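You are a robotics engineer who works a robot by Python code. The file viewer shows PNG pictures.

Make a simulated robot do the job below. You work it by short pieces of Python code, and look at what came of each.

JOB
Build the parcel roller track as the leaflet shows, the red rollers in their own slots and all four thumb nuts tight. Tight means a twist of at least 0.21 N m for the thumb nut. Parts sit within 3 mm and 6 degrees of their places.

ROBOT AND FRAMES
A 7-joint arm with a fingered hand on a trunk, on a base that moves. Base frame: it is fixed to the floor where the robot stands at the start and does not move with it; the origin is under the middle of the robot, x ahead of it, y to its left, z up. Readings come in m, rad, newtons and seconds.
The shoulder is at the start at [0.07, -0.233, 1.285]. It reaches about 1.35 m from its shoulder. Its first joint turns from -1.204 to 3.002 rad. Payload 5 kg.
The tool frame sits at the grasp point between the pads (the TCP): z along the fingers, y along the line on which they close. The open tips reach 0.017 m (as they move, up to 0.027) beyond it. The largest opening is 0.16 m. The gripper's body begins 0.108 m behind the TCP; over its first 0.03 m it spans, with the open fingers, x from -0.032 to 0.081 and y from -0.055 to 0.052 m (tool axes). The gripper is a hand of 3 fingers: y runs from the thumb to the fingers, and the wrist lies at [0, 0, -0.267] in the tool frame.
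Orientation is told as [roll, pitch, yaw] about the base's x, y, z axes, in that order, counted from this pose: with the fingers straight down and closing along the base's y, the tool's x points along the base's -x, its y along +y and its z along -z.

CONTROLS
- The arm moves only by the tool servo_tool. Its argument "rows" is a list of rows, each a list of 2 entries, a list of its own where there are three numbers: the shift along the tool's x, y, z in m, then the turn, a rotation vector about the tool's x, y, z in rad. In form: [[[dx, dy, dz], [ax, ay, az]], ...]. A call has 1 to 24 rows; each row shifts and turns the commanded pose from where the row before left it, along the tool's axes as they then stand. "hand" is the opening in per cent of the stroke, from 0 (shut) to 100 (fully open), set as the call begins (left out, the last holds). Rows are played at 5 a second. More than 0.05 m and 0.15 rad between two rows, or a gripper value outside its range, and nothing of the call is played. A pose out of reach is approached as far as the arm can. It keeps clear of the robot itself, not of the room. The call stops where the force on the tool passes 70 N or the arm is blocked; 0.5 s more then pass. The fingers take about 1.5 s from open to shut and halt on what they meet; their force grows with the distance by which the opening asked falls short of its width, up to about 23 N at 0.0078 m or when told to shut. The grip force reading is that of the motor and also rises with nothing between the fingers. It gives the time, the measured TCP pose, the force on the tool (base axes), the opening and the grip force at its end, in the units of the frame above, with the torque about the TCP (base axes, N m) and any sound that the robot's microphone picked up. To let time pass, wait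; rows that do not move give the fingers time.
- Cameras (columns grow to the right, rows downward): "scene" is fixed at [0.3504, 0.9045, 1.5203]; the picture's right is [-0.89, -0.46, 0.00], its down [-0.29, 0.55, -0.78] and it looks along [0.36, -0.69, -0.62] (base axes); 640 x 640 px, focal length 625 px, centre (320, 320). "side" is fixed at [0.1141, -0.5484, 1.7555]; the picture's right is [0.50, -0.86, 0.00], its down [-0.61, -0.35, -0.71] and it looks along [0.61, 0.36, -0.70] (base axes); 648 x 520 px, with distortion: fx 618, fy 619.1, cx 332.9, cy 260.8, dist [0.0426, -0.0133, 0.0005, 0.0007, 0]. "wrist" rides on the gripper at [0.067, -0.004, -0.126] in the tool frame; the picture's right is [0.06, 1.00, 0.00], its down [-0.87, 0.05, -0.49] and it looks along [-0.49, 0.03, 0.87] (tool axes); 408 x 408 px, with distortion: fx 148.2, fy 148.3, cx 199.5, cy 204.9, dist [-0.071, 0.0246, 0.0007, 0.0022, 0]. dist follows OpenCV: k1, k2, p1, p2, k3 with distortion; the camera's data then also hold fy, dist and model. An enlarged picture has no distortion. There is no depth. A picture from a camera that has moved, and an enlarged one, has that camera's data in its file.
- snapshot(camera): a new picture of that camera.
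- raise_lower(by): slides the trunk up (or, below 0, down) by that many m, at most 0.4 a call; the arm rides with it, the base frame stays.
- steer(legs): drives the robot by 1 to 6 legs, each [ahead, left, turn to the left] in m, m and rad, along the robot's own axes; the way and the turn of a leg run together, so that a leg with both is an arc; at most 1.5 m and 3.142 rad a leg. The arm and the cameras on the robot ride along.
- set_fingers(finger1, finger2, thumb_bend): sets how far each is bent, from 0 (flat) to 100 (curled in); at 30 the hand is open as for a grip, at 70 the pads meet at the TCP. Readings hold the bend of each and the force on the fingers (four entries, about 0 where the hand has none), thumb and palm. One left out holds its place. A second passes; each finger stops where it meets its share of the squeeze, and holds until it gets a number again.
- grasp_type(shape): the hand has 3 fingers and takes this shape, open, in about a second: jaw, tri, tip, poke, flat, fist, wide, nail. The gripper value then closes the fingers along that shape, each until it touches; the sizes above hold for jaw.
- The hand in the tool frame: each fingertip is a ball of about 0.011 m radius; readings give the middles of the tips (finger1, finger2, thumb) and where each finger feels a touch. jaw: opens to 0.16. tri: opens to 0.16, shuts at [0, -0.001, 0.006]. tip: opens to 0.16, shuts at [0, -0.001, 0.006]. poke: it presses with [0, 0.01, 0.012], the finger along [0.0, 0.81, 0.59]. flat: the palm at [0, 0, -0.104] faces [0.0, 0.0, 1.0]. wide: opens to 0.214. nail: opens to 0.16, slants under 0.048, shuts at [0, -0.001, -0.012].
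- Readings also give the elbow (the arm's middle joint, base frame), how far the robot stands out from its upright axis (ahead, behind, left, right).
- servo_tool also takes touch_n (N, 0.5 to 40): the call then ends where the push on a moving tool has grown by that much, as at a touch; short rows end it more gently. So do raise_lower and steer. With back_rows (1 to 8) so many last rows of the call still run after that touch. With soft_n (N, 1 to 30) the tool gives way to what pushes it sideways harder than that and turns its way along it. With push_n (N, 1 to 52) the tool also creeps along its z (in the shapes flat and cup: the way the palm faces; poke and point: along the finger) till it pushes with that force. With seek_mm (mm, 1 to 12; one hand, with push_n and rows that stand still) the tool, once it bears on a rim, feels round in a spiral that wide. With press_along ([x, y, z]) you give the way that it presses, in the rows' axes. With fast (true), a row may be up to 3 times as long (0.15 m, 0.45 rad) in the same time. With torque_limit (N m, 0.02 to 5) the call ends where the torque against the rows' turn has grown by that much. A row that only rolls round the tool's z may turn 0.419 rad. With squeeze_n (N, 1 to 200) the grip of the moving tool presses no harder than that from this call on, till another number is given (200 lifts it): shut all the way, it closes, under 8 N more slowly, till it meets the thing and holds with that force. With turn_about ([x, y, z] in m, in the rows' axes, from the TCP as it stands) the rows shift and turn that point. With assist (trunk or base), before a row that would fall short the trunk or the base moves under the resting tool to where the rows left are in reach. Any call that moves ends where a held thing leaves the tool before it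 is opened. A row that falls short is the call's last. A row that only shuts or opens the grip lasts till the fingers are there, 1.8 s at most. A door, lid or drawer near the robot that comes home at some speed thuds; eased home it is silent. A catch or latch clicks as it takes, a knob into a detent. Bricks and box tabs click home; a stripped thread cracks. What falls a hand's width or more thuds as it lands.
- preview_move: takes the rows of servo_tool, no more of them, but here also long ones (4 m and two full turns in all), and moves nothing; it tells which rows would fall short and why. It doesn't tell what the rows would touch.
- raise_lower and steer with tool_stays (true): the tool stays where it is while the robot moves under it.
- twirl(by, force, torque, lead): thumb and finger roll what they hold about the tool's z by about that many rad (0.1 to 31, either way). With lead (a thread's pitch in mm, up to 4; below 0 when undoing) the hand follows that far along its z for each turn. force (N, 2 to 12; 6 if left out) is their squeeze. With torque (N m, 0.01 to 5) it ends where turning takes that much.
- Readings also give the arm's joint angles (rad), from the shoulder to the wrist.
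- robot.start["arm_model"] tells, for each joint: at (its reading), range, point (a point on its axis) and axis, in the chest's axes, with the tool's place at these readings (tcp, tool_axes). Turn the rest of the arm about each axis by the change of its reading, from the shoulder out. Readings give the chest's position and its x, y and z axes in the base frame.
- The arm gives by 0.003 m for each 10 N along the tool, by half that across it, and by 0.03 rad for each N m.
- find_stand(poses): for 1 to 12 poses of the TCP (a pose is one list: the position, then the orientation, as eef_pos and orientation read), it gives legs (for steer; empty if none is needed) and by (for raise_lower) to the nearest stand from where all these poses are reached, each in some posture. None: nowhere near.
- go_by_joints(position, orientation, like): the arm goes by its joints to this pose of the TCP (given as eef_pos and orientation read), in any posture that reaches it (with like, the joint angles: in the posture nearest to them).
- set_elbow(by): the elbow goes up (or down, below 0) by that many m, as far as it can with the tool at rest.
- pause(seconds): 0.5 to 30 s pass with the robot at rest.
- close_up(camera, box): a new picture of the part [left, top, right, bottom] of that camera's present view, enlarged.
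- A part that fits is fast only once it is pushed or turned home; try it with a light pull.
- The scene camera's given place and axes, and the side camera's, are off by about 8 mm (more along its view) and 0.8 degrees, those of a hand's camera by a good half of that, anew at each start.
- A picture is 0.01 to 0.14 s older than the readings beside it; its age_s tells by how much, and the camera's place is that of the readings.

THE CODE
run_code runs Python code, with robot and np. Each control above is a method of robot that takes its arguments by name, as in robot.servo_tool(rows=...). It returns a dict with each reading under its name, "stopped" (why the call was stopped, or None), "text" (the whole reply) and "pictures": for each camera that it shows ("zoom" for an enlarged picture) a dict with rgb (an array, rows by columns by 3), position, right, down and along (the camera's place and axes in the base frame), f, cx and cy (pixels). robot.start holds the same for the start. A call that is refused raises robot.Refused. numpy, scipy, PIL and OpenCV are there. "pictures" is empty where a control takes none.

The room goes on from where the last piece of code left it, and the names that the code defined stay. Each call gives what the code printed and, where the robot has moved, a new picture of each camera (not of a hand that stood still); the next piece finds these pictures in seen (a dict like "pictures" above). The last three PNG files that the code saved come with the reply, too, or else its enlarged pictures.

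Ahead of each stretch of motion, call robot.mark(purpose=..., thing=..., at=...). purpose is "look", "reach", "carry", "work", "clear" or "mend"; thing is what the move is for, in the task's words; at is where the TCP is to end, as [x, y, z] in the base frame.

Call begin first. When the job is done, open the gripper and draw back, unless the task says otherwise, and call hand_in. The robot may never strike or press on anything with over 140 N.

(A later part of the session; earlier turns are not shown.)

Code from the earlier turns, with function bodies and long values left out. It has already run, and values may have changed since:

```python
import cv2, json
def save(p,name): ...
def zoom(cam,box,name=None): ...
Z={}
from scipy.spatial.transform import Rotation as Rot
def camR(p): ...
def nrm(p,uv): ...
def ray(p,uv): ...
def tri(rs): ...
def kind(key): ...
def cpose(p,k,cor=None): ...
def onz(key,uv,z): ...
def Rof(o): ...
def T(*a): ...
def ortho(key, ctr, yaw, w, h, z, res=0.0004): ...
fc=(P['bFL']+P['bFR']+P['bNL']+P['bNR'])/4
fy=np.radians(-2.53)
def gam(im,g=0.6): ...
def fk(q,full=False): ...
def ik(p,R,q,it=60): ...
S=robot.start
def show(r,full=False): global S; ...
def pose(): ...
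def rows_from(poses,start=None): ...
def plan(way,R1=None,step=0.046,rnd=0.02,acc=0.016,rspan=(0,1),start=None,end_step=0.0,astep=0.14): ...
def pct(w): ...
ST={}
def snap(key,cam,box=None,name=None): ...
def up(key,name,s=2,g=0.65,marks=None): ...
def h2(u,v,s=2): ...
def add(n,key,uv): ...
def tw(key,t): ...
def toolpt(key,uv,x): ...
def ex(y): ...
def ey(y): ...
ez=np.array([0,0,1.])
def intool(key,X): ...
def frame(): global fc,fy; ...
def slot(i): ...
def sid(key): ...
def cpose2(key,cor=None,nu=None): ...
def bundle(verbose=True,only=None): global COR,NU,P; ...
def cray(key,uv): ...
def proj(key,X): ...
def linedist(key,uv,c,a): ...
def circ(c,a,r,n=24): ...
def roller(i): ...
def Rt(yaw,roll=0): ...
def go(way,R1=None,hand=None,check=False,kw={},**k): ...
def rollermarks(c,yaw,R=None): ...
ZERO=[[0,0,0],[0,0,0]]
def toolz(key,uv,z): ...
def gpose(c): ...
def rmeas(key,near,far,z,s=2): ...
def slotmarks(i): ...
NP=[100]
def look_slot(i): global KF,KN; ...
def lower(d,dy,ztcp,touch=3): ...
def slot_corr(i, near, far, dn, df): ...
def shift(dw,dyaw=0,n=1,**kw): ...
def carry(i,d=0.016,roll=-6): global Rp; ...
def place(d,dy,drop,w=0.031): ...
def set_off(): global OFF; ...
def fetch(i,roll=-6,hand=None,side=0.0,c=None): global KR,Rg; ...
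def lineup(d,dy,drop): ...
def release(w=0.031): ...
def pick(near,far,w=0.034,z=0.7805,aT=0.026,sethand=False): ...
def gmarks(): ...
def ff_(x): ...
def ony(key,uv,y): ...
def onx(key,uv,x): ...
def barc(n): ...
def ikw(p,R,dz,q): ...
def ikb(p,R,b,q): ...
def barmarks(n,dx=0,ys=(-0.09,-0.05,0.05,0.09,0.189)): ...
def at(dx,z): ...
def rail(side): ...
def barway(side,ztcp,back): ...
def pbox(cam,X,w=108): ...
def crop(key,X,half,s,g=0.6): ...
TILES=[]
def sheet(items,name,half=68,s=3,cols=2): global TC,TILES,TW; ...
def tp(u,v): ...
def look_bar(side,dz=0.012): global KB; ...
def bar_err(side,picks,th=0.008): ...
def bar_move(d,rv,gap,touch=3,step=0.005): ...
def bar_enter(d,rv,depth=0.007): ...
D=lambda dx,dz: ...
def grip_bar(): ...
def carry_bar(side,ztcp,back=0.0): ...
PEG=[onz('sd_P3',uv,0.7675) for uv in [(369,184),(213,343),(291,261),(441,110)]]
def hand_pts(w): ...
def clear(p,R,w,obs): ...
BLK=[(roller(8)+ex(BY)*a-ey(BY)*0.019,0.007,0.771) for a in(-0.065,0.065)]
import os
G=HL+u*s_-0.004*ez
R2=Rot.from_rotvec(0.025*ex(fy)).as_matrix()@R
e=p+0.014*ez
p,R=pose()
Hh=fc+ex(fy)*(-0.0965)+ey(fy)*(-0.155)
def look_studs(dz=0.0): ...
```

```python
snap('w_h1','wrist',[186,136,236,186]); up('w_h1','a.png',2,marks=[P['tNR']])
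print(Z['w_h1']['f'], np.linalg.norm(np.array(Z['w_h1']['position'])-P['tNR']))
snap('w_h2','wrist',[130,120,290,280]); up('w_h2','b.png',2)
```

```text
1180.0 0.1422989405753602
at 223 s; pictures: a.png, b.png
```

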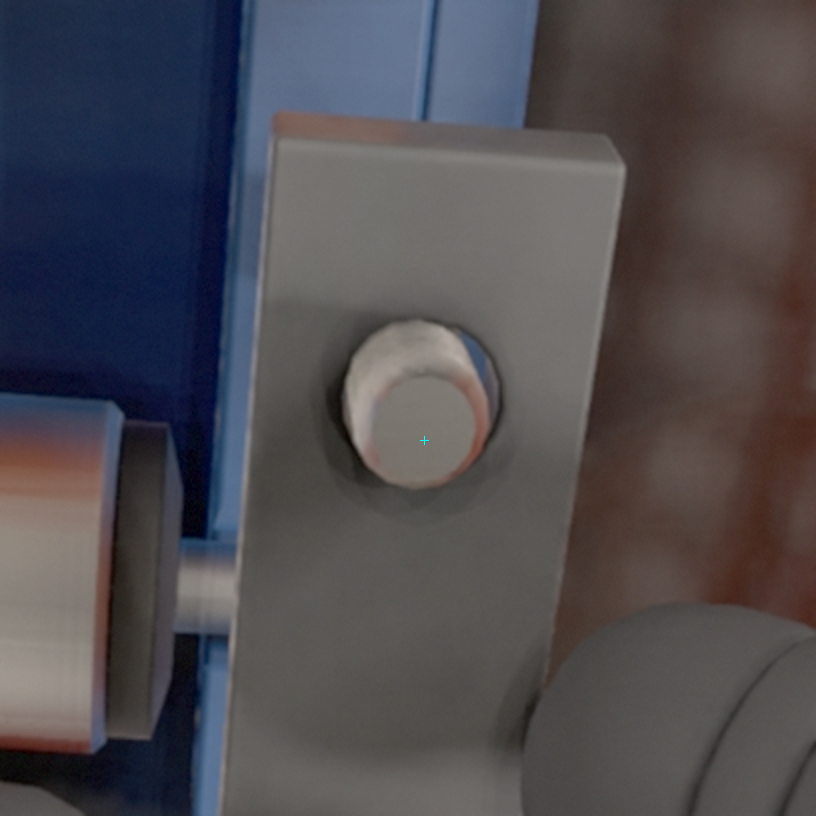

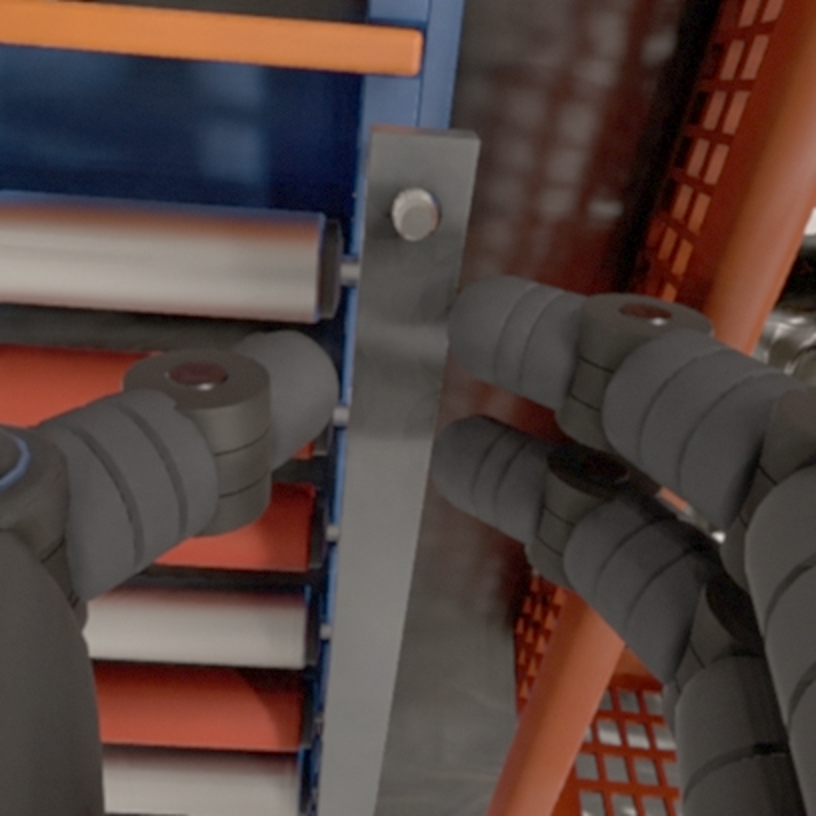

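```python
b1=onz('w_h2',h2(353,400),0.8412); b2=onz('w_h2',h2(441,400),0.8412); bm=(b1+b2)/2; print(ff_(b1),ff_(b2),intool('w_h2',bm))
p,R=pose()
e=p+R@np.array([0,intool('w_h2',bm)[1],0]); e[2]=0.8655
end=e.copy(); end[2]=0.832
robot.mark(purpose='mend',thing='grey bar',at=end.tolist())
r=show(robot.servo_tool(rows=rows_from([((p+e)/2,R),(e,R),(e,R)]),hand=0,squeeze_n=23)); print(S['fingertips'])
p,R=pose(); end[:2]=e[:2]
r=go([end],step=0.0022,acc=0.0012,kw=dict(touch_n=40))
print(S['fingertips'])
look_bar('N',dz=-0.025); os.remove('b.png')
snap('w_h3','wrist',[130,120,290,280]); up('w_h3','b.png',2)
```

```text
[ -86.7 -144.9  841.2] [-107.3 -146.4  841.2] [-0.0119  0.003   0.0264]
t 224.3 pos [0.8853, -0.4848, 0.8658] ori [0.0, -0.002, 1.534] F [0.2, 0.1, -0.3] T [0.01, -0.02, -0.03] w 0.0 gf 12.4 ff [0.1, 0.0, 0.0, 0.1, 0.1, 0.0] stop None
    joints allow a turn about the tool's z of: [4.014, -1.92]
[[0.0147, 0.0092, 0.0062], [-0.0153, 0.0089, 0.0068], [0.0002, -0.0102, 0.0052]]
t 227.7 pos [0.8893, -0.487, 0.8568] ori [-0.002, 0.009, 1.53] F [2.0, -0.8, 5.1] T [-0.09, -0.04, 0.04] w 0.0 gf 22.9 ff [0.1, 0.0, 0.0, 0.0, 0.1, 0.0] stop stopped in row 15: the force on the tool changed by as much as was asked; the commanded pose now lies on the row's line, as far along as the tool got
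    joints allow a turn about the tool's z of: [4.014, -1.92] | stopped in row 15: the force on the tool changed by as much as was asked; the commanded pose now lies on the row's line, as far along as the tool got
[[0.0143, 0.0038, 0.0031], [-0.0151, 0.0057, 0.0054], [0.0008, -0.0041, 0.0017]]
at 228 s; pictures: scene, wrist, side, a.png, b.png
```

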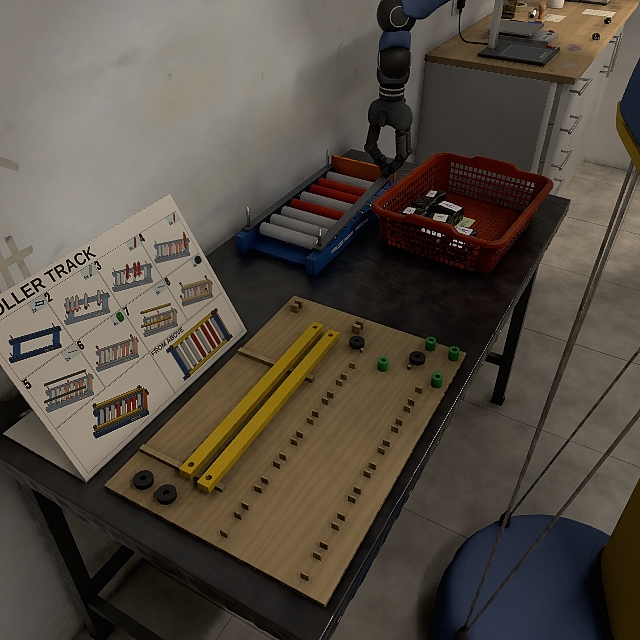

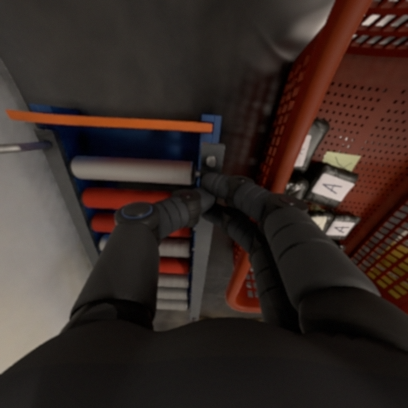

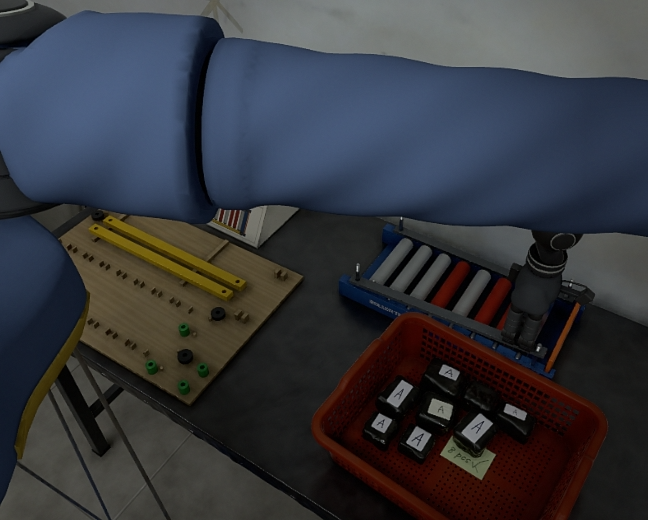

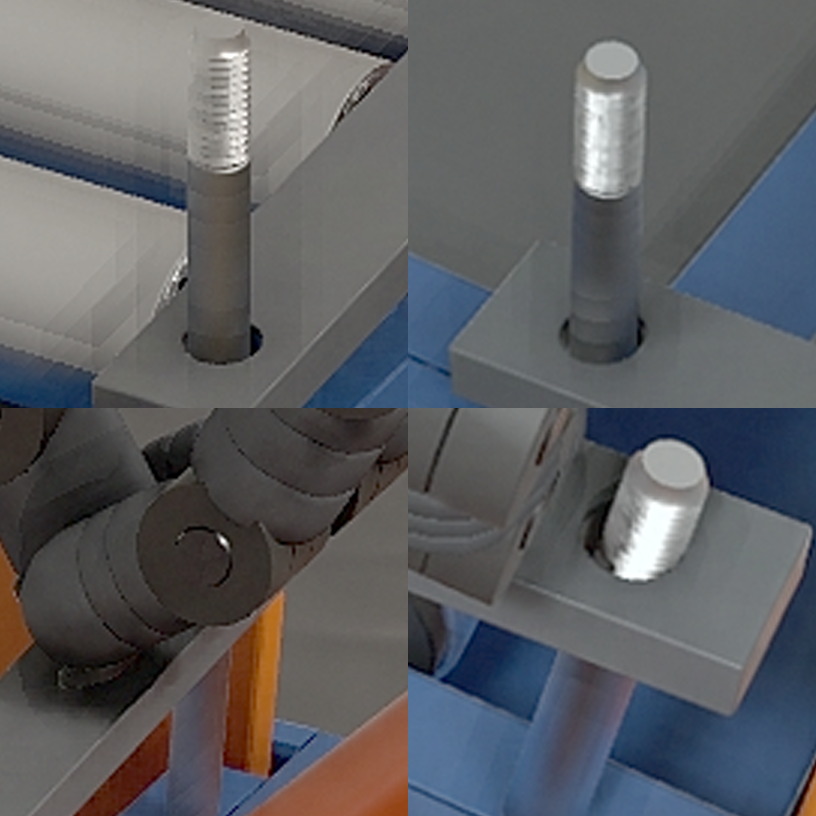

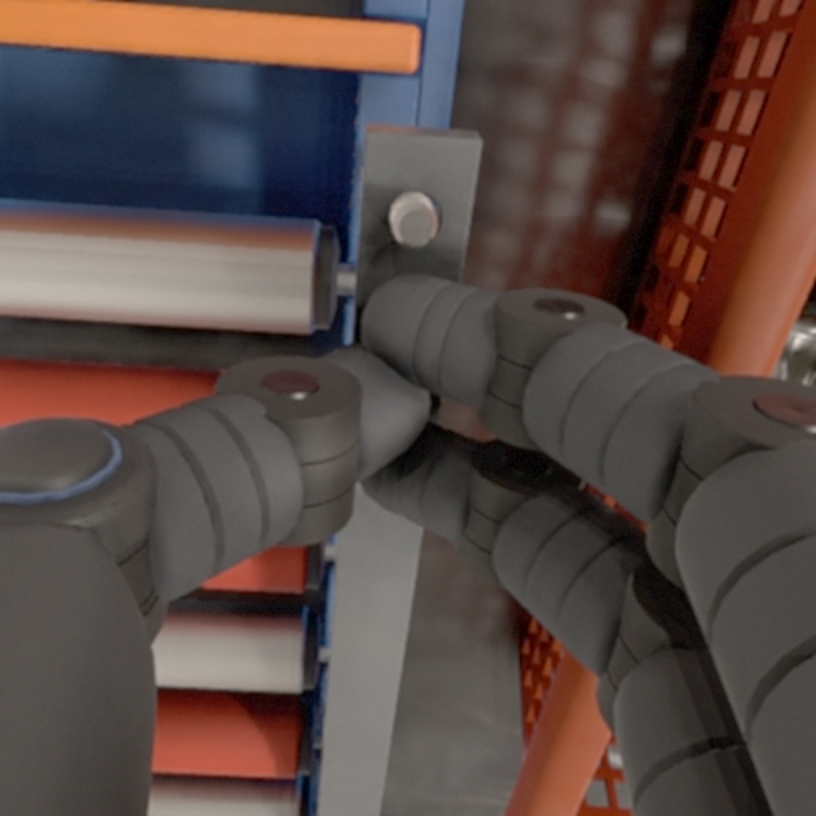

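```python
print(NP,[k for k in Z if k.startswith('sd_s') or k.startswith('sd_b')][-14:])
def warp_to(src,dst):
    h,w=np.asarray(Z[dst]['rgb']).shape[:2]; pts=np.float32([[0,0],[w,0],[w,h],[0,h]])
    q=[]
    for u_ in pts:
        o,d=cray(dst,u_); q.append(proj(src,o+d))
    H=cv2.getPerspectiveTransform(np.float32(q),pts); return cv2.warpPerspective(np.asarray(Z[src]['rgb']),H,(w,h),flags=cv2.INTER_CUBIC)
def track(src,dst,X,half=14):
    a=cv2.cvtColor(warp_to(src,dst),cv2.COLOR_RGB2GRAY).astype(np.float32); b=cv2.cvtColor(np.asarray(Z[dst]['rgb']),cv2.COLOR_RGB2GRAY).astype(np.float32)
    u_=np.round(proj(dst,X)).astype(int); t=a[u_[1]-half:u_[1]+half,u_[0]-half:u_[0]+half]; s=b[u_[1]-half-12:u_[1]+half+12,u_[0]-half-12:u_[0]+half+12]
    c=cv2.matchTemplate(s,t,cv2.TM_CCOEFF_NORMED); j,i=np.unravel_index(c.argmax(),c.shape)
    sub=lambda a,b,c:0.5*(a-c)/(a-2*b+c)
    try: return np.round([i-12+sub(c[j,i-1],c[j,i],c[j,i+1]),j-12+sub(c[j-1,i],c[j,i],c[j+1,i]),c.max()],2)
    except: return None
n=NP[0]; A='sd_s%dNR'%(n-1); B='sd_b%dR'%n
cR=P['tNR']-0.015*ey(fy)-0.012*ex(fy); cR[2]=0.841
print('stud',track(A,B,P['tNR']),'bar corner',track(A,B,cR,20))
A='sd_s%dNL'%(n-1); B='sd_b%dL'%n
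cL=P['tNL']+0.015*ey(fy)-0.012*ex(fy); cL[2]=0.807
print('stud',track(A,B,P['tNL']))
for m in range(n-6,n):
    if 'sd_b%dR'%m in Z: print(m,'stud',track('sd_b%dR'%m,'sd_b%dR'%n,P['tNR']),'corner',track('sd_b%dR'%m,'sd_b%dR'%n,cR,20))
for m in range(1,n+1):
    if 'sd_b%dR'%m in Z: s=ST['sd_b%dR'%m]; print(m,s['clock'],s['eef_pos'],s['orientation'],s['ft_force'],s['wrist_torque'],s['width'])
```

```text
[141] ['sd_b136L', 'sd_b136R', 'sd_b137L', 'sd_b137R', 'sd_b138L', 'sd_b138R', 'sd_b139L', 'sd_b139R', 'sd_s140NL', 'sd_s140NR', 'sd_s140FL', 'sd_s140FR', 'sd_b141L', 'sd_b141R']
stud [ 0.01 -0.07  0.98] bar corner [-0.08  0.24  0.99]
stud [ 0.09 -0.18  0.99]
135 stud [2.15 1.66 0.96] corner [2.06 2.09 0.99]
136 stud [2.22 1.66 0.96] corner [2.05 1.89 0.99]
137 stud [2.21 1.66 0.96] corner [2.05 1.92 0.99]
138 stud [2.22 1.66 0.96] corner [2.04 1.96 0.99]
139 stud [0.21 0.18 0.95] corner [0.22 0.17 0.98]
123 170.2 [1.0792, -0.3388, 0.8768] [-0.003, 0.0, -1.609] [0.1, -0.9, -0.7] [-0.02, -0.02, 0.0] 0.0184
124 171.9 [1.0881, -0.3408, 0.8661] [-0.005, -0.002, -1.623] [0.6, -0.6, -2.2] [0.0, -0.02, 0.02] 0.0184
125 173.2 [1.0878, -0.3425, 0.8581] [-0.001, -0.011, -1.623] [-1.3, 1.4, -0.9] [-0.01, 0.01, 0.0] 0.0184
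126 176.5 [1.0886, -0.3393, 0.8266] [0.0, -0.011, -1.623] [0.3, 0.0, 0.2] [0.0, -0.01, -0.02] 0.0227
127 191.0 [0.8995, -0.3318, 0.8758] [0.0, -0.002, -1.615] [-0.3, 0.4, -1.2] [0.04, 0.03, -0.04] 0.0178
128 192.1 [0.8935, -0.3318, 0.8675] [0.004, -0.027, -1.633] [0.1, 0.0, -2.6] [0.01, -0.01, -0.01] 0.0178
129 193.5 [0.8963, -0.3314, 0.8583] [0.002, -0.026, -1.634] [-1.3, -0.8, -1.8] [0.03, 0.01, 0.0] 0.0181
130 196.1 [0.8948, -0.3305, 0.8394] [-0.001, -0.026, -1.644] [1.1, -0.6, 0.8] [0.05, 0.1, -0.01] 0.0216
131 196.1 [0.8948, -0.3305, 0.8394] [-0.001, -0.026, -1.644] [1.1, -0.6, 0.8] [0.05, 0.1, -0.01] 0.0216
132 200.9 [0.8888, -0.4471, 0.8556] [-0.007, -0.003, -0.039] [-1.3, 0.2, 7.0] [-0.12, 0.0, -0.03] 0.0041
133 202.3 [0.8908, -0.4465, 0.8571] [-0.014, 0.0, -0.042] [0.0, -0.3, 5.0] [-0.04, 0.0, 0.0] 0.0036
134 202.3 [0.8908, -0.4465, 0.8571] [-0.014, 0.0, -0.042] [0.0, -0.3, 5.0] [-0.04, 0.0, 0.0] 0.0036
135 202.3 [0.8908, -0.4465, 0.8571] [-0.014, 0.0, -0.042] [0.0, -0.3, 5.0] [-0.04, 0.0, 0.0] 0.0036
136 209.8 [0.899, -0.1946, 0.8199] [-0.003, 0.085, 1.526] [-1.8, 0.7, -0.4] [0.0, 0.02, -0.03] 0.0178
137 211.6 [0.8988, -0.1951, 0.8331] [-0.002, 0.049, 1.525] [0.3, 0.1, 0.0] [-0.05, 0.01, 0.0] 0.0062
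138 217.9 [0.9003, -0.1933, 0.8068] [0.0, 0.069, 1.533] [0.2, -0.5, 0.4] [0.05, 0.07, 0.06] 0.0141
139 220.6 [0.8988, -0.1917, 0.8283] [-0.001, 0.043, 1.532] [-7.0, 0.4, 4.6] [0.05, 0.16, -0.08] 0.0113
141 227.7 [0.8893, -0.487, 0.8568] [-0.002, 0.009, 1.53] [2.0, -0.8, 5.1] [-0.09, -0.04, 0.04] 0.0
at 228 s; pictures: none, as the robot has not moved
```

```python
it=[]
for m in (129,130):
    for end in 'LR':
        X=P['tN'+end]-0.012*ez; it+=[('sc_b%d%s'%(m,end),X),('sd_b%d%s'%(m,end),X)]
sheet(it,'a.png',half=90,s=2,cols=4)
for k in ST:
    if 193<ST[k]['clock']<201 and not k.startswith('sd_b') and not k.startswith('sc_b'): print(k,ST[k]['clock'],ST[k]['eef_pos'],ST[k]['ft_force'],ST[k]['width'],ST[k]['stopped'])
print(ST['sd_b130R'])
```

```text
w_b129 193.5 [0.8963, -0.3314, 0.8583] [-1.3, -0.8, -1.8] 0.0181 None
w_b130 196.1 [0.8948, -0.3305, 0.8394] [1.1, -0.6, 0.8] 0.0216 None
w_b131 196.1 [0.8948, -0.3305, 0.8394] [1.1, -0.6, 0.8] 0.0216 None
sd_N 196.1 [0.8948, -0.3305, 0.8394] [1.1, -0.6, 0.8] 0.0216 None
w_b132 200.9 [0.8888, -0.4471, 0.8556] [-1.3, 0.2, 7.0] 0.0041 stopped in row 6: the force on the tool changed by as much as was asked; the commanded pose now lies on the row's line, as far along as the tool got
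{'stopped': None, 'clock': 196.1, 'eef_pos': [0.8948, -0.3305, 0.8394], 'orientation': [-0.001, -0.026, -1.644], 'ft_force': [1.1, -0.6, 0.8], 'mean force': [1.14, 0.1, -0.1], 'wrist_torque': [0.05, 0.1, -0.01], 'width': 0.0216, 'gripper_force': 0.0, 'shape': 'jaw', 'bend': [67.0, 66.0, 63.0], 'finger forces': [0.1, 0.0, 0.1, 0.0, 1.9, 0.0], 'fingertips': [[0.0149, 0.0166, 0.0055], [-0.0148, 0.0181, 0.006], [0.0002, -0.0242, 0.004]], 'touch': [None, None, [0.0007, -0.0482, -0.0116]], 'joint angles': [1.105, 1.244, -1.724, 1.719, -1.016, -0.251, 2.37], 'elbow': [0.6502, -0.5811, 1.4364], "joints allow a turn about the tool's z of": [0.698, -5.411], 'trunk travel left (down, up)': [-0.926, 0.014], 'robot x, y, heading': [0.1726, 0.0601, 0.301], 'stands out': [0.649, 0.28, 0.28, 0.845], 'chest position': [0.1831, 0.0515, 1.5388], 'chest axes': [[0.9541, 0.2996, -0.0031], [-0.2996, 0.9541, 0.0059], [0.0047, -0.0047, 1.0]]}
at 228 s; pictures: a.png
```

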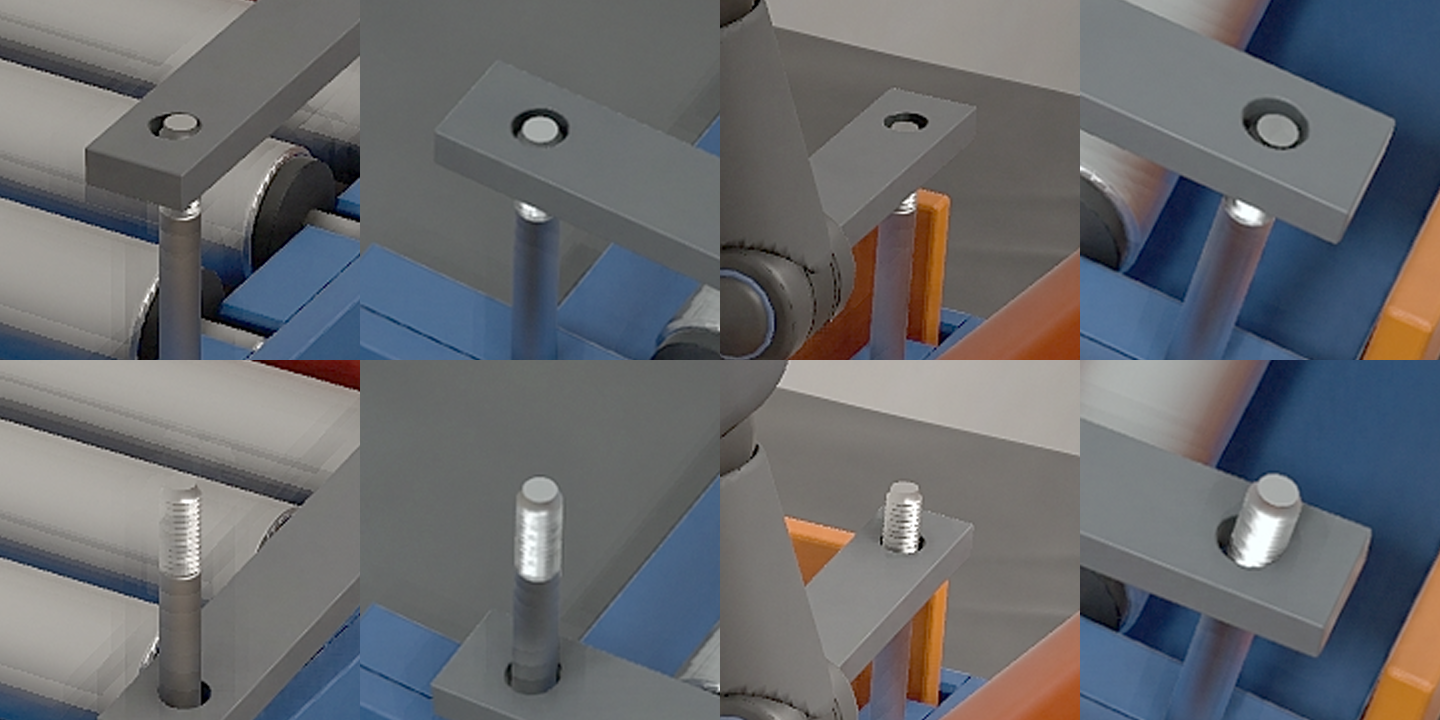

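```python
p,R=pose(); end=p-0.024*ez
robot.mark(purpose='mend',thing='grey bar',at=end.tolist())
rows=[[(R.T@np.array([0,0,-d])).tolist(),[0,0,0]] for d in [0.003,0.004,0.004,0.004,0.003,0.003,0.002,0.001]]+[ZERO]*8
r=show(robot.servo_tool(rows=rows)); print(S['fingertips'])
look_bar('N',dz=-0.025); os.remove('b.png')
n=NP[0]; print('stud',track('sd_b%dR'%(n-1),'sd_b%dR'%n,P['tNR']),'corner',track('sd_b%dR'%(n-1),'sd_b%dR'%n,cR,20))
snap('w_h3','wrist',[130,120,290,280]); up('w_h3','b.png',2)
```

```text
t 230.9 pos [0.8838, -0.4881, 0.8327] ori [0.0, -0.004, 1.529] F [0.3, 0.0, -0.4] T [-0.02, 0.0, 0.0] w 0.0 gf 22.6 ff [0.1, 0.1, 0.0, 0.1, 0.0, 0.0] stop None
    mean force: [-0.1, -0.04, 0.06] | joints allow a turn about the tool's z of: [4.014, -1.92]
[[0.0145, 0.0039, 0.0046], [-0.0151, 0.0057, 0.0054], [0.0008, -0.0041, 0.0017]]
stud [0.02 0.01 0.99] corner [-11.55 -11.53   0.19]
at 231 s; pictures: scene, wrist, side, a.png, b.png
```

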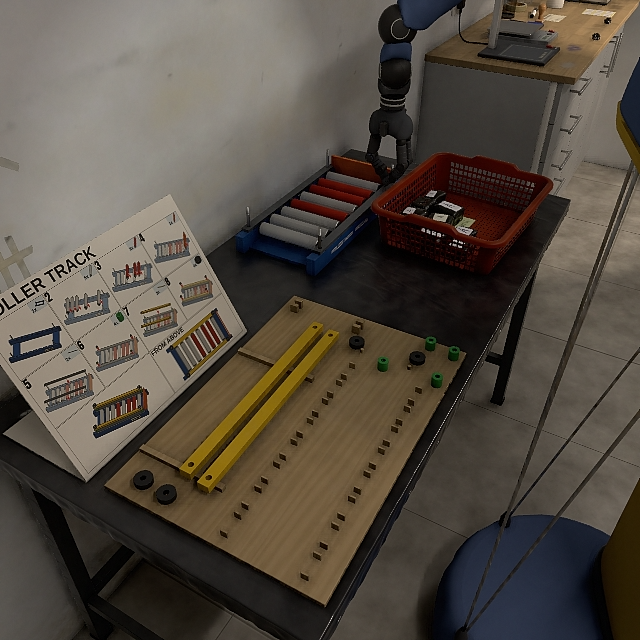

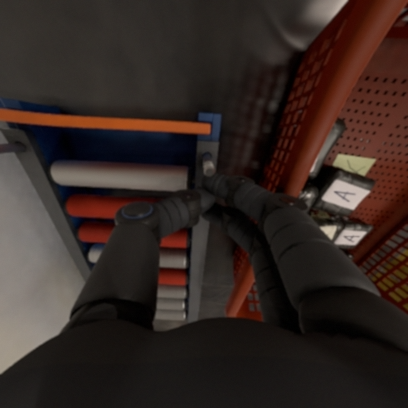

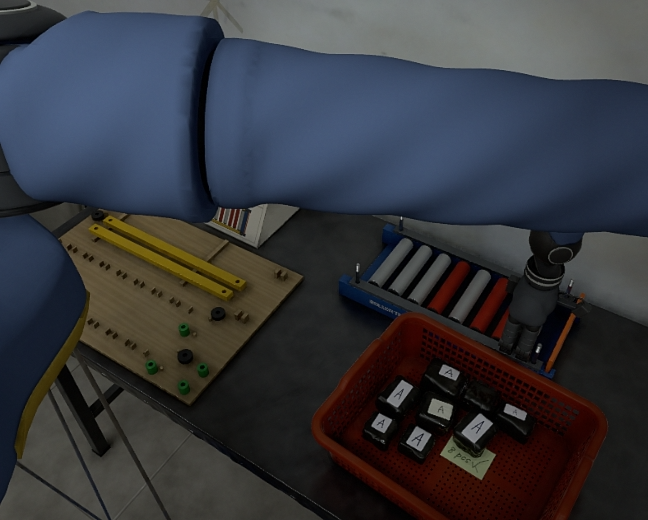

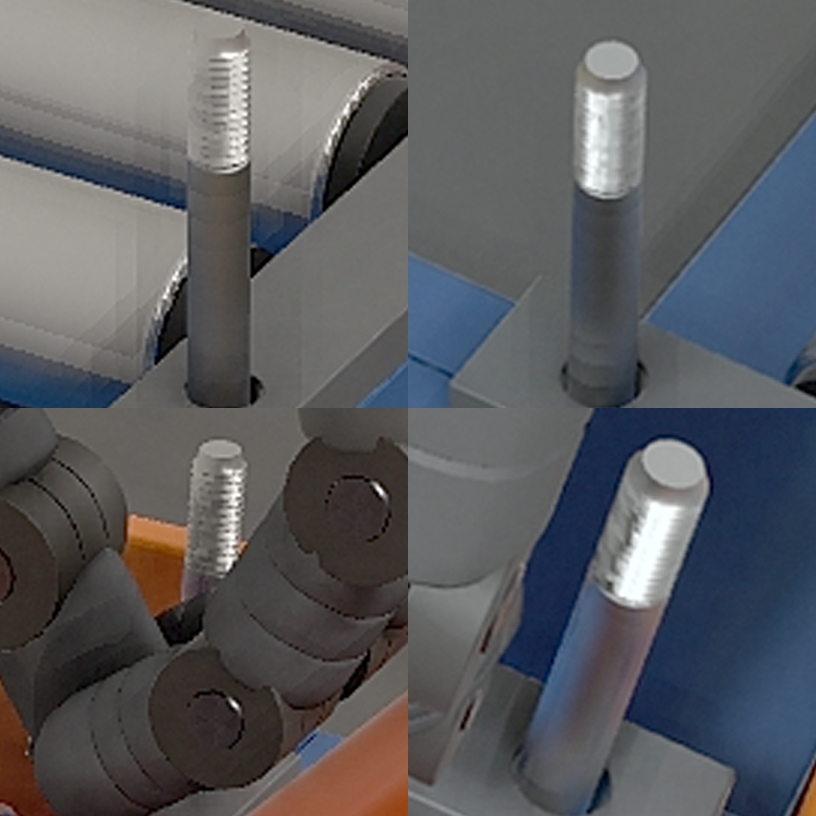

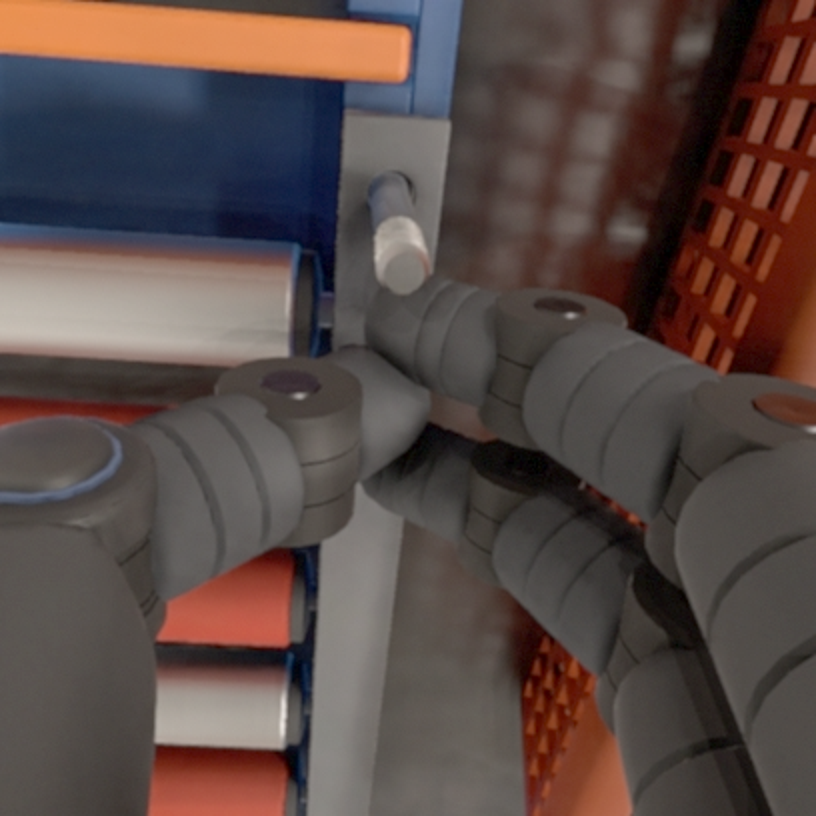

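```python
print(PEG); print(BLK)
def obs_for(name,gone=()):
    o=[]
    for k in ('s1','s2','s3','s4'):
        if k!=name and k not in gone: o.append((P[k],0.010,0.7803))
    for k in ('n1','n2','n3','n4'):
        if k!=name and k not in gone: o.append((P[k],0.0155,0.7757))
    return o+list(PEG)+list(BLK)
try:
    for name,gone in (('s2',()),('s1',('s2',)),('s4',('s1','s2')),('s3',('s1','s2','s4'))):
        out=[]
        for yd in range(-90,121,10):
            R=Rt(np.radians(yd)); p=P[name]-0.0025*R[:,1]; p[2]=0.7795
            out.append((yd,round(1000*clear(p,R,0.024,obs_for(name,gone)),1)))
        print(name,out)
except Exception as e: print(e)
```

```text
[array([0.64  , 0.0893, 0.7675]), array([0.5442, 0.092 , 0.7675]), array([0.592 , 0.0915, 0.7675]), array([0.6876, 0.0882, 0.7675])]
[(array([0.5552, 0.1398, 0.7737]), 0.007, 0.771), (array([0.6852, 0.1366, 0.7737]), 0.007, 0.771)]
invalid index to scalar variable.
at 231 s; pictures: none, as the robot has not moved
```

```python
def obs_for(name,gone=()):
    o=[]
    for k in ('s1','s2','s3','s4'):
        if k!=name and k not in gone: o.append((P[k],0.010,0.7803))
    for k in ('n1','n2','n3','n4'):
        if k!=name and k not in gone: o.append((P[k],0.0155,0.7757))
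    return o+[(q,0.004,0.7675) for q in PEG]+list(BLK)
for name,gone in (('s2',()),('s1',('s2',)),('s4',('s1','s2')),('s3',('s1','s2','s4'))):
    out=[]
    for yd in range(-90,121,10):
        R=Rt(np.radians(yd)); p=P[name]-0.0025*R[:,1]; p[2]=0.7795
        out.append('%d:%.1f'%(yd,1000*clear(p,R,0.024,obs_for(name,gone))))
    print(name,' '.join(out))
X=np.array([0.59,0.07,0.77])
snap('sc_sp','scene',pbox('sc0',X,130)); up('sc_sp','a.png',2,marks=[P[k] for k in('s1','s2','s3','s4','n3','n4')]+PEG)
snap('sd_sp','side',pbox('sd0',X,130)); up('sd_sp','b.png',2,marks=[P[k] for k in('s1','s2','s3','s4','n3','n4')]+PEG)
```

```text
s2 -90:-2.0 -80:-2.1 -70:-3.1 -60:-3.0 -50:-1.6 -40:1.5 -30:3.7 -20:-0.1 -10:-2.4 0:-3.1 10:-2.9 20:-1.9 30:-2.6 40:-2.4 50:-1.3 60:0.6 70:3.0 80:5.7 90:8.6 100:11.0 110:6.6 120:2.4
s1 -90:4.1 -80:7.6 -70:9.0 -60:8.9 -50:9.4 -40:7.8 -30:4.3 -20:0.9 -10:-2.0 0:-3.6 10:-3.7 20:-3.7 30:-2.4 40:0.3 50:3.6 60:7.2 70:9.7 80:8.2 90:8.0 100:7.9 110:4.7 120:1.2
s4 -90:-1.7 -80:-4.1 -70:-4.8 -60:-3.5 -50:0.2 -40:5.1 -30:9.2 -20:10.7 -10:13.2 0:17.3 10:21.6 20:22.1 30:17.1 40:12.0 50:6.8 60:2.2 70:-1.3 80:-2.9 90:-2.4 100:0.2 110:4.3 120:9.2
s3 -90:10.9 -80:7.0 -70:3.2 -60:-0.6 -50:-3.2 -40:-4.1 -30:-3.7 -20:-2.3 -10:1.0 0:-1.5 10:-3.5 20:-4.0 30:-3.7 40:-1.5 50:2.0 60:5.9 70:9.7 80:13.9 90:18.2 100:22.3 110:17.8 120:13.1
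at 231 s; pictures: a.png, b.png
```

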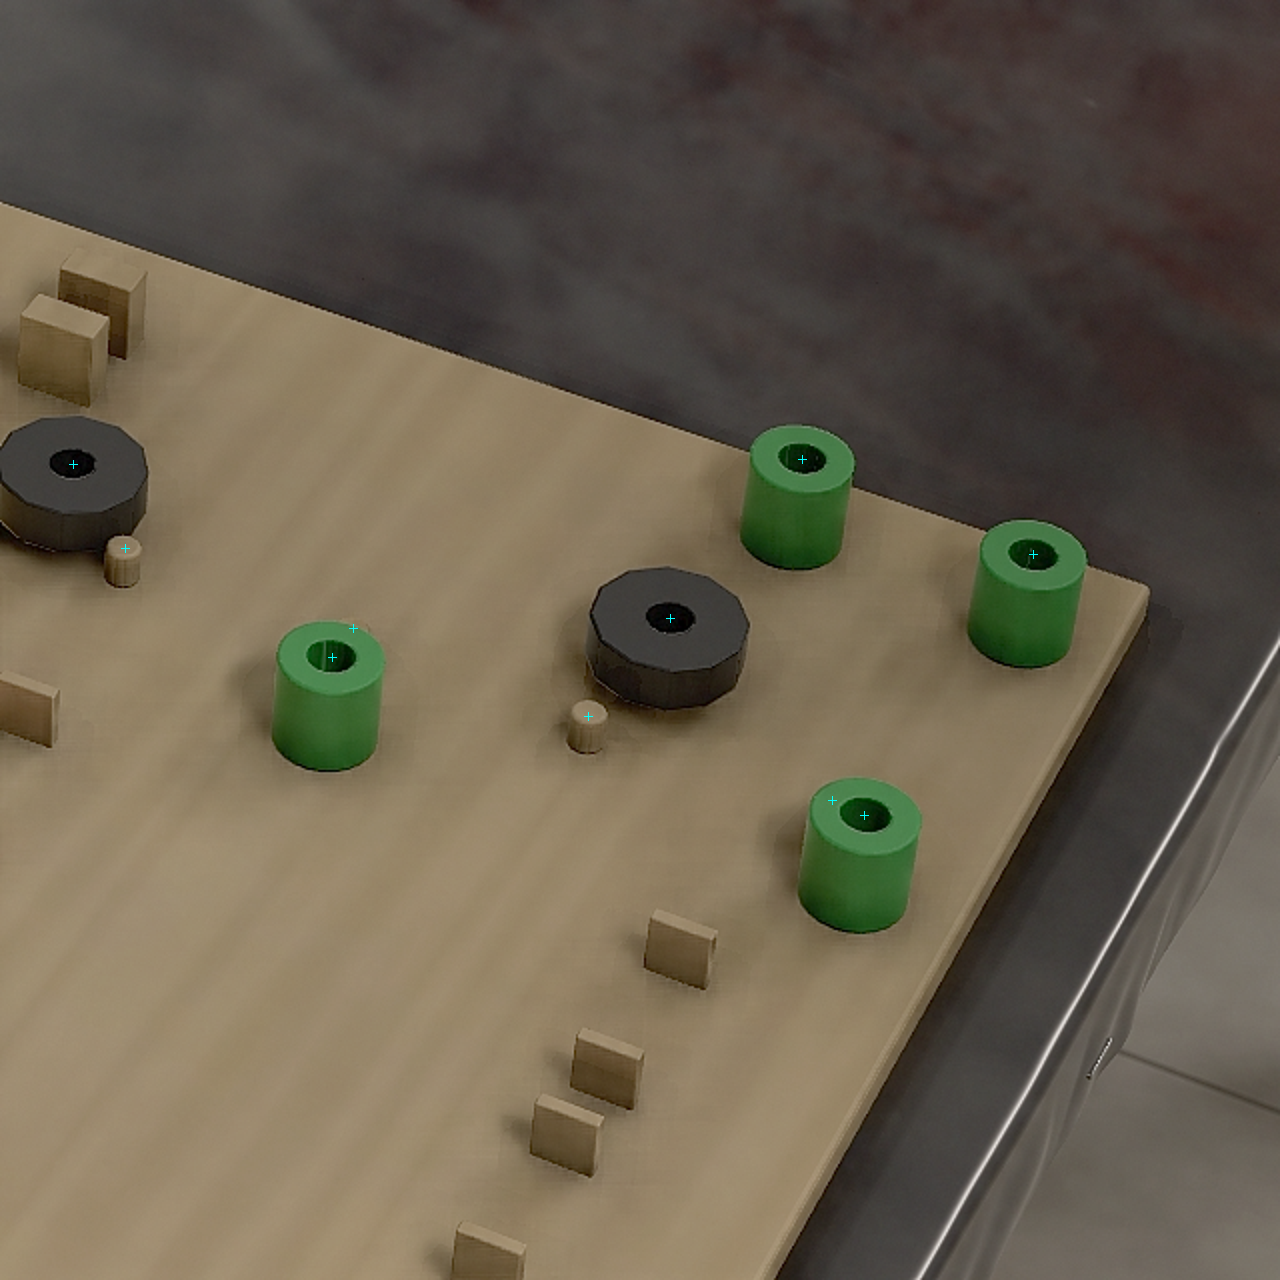

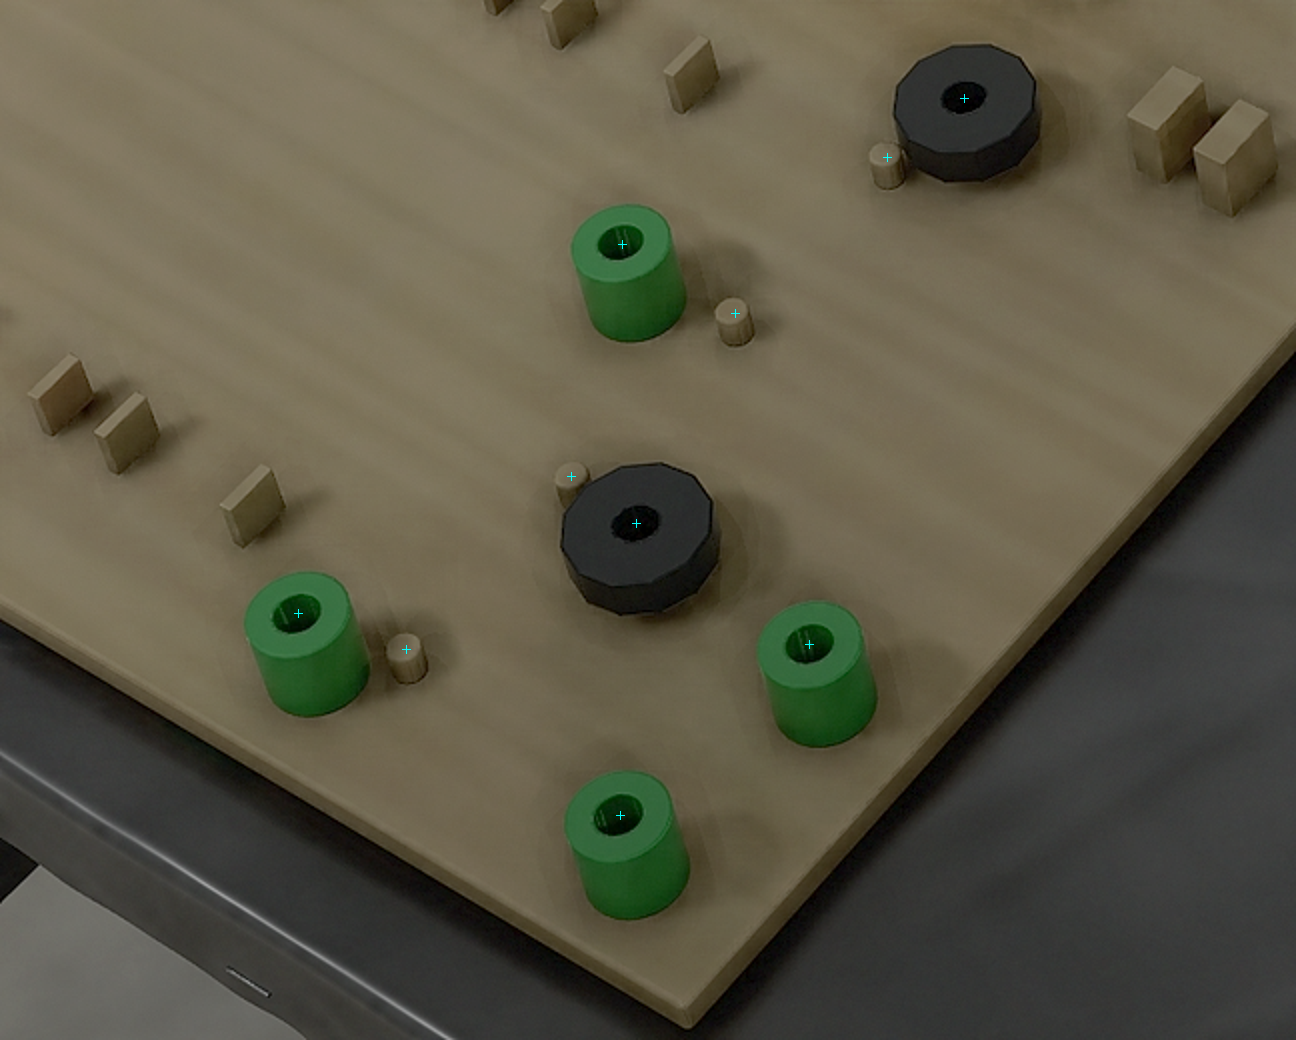

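```python
THING='green spacer'
def sp_pose(name,yd,z=0.7795):
    R=Rt(np.radians(yd)); p=P[name]-0.0025*R[:,1]; p[2]=z; return p,R
p,R=pose()
e=p+np.array([0.002,0.012,0.05])
robot.mark(purpose='clear',thing='grey bar',at=e.tolist())
go([p+[0.001,0.004,0.025],e],acc=0.012,rnd=0.008)
g,Rs=sp_pose('s2',100); h=g+0.035*ez
robot.mark(purpose='reach',thing=THING,at=g.tolist())
p,R=pose()
go([[0.865,-0.36,0.905],[0.70,-0.13,0.90],[h[0]+0.02,h[1]-0.03,0.85],h],Rs,hand=pct(0.024),check=True,step=0.075,acc=0.014,rnd=0.03)
print(h,S['fingertips'],S['joint angles'])
def look_sp(name):
    NP[0]+=1; k='w_p%d'%NP[0]; u_=proj_w(P[name])
    snap(k,'wrist',[u_[0]-45,u_[1]-45,u_[0]+45,u_[1]+45]); up(k,'b.png',2,marks=[P[name]]); return k
def proj_w(X):
    snap('w_tmp','wrist'); return proj('w_tmp',X)
K=look_sp('s2')
look_studs(-0.012); os.replace('b.png','c.png'); up(K,'b.png',2,marks=[P['s2']])
```

```text
t 232.2 pos [0.8873, -0.4765, 0.8806] ori [0.0, -0.004, 1.529] F [0.5, 0.3, -0.4] T [-0.02, -0.01, 0.01] w 0.0 gf 22.9 ff [0.0, 0.0, 0.1, 0.1, 0.1, 0.0] stop None
    joints allow a turn about the tool's z of: [4.014, -1.92]
t 236.4 pos [0.5371, 0.1104, 0.8146] ori [0.004, -0.003, 1.745] F [1.6, 0.2, -0.4] T [0.0, -0.02, 0.01] w 0.0238 gf 0.1 ff [0.0, 0.0, 0.1, 0.0, 0.0, 0.1] stop None
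    joints allow a turn about the tool's z of: [2.793, -3.316]
[0.537  0.1075 0.8145] [[0.0154, 0.0218, 0.0059], [-0.0152, 0.0228, 0.0058], [-0.0002, -0.0242, 0.0049]] [1.098, 0.438, -2.019, 2.155, -1.25, -0.714, 0.258]
at 236 s; pictures: scene, wrist, side, a.png, c.png, b.png
```

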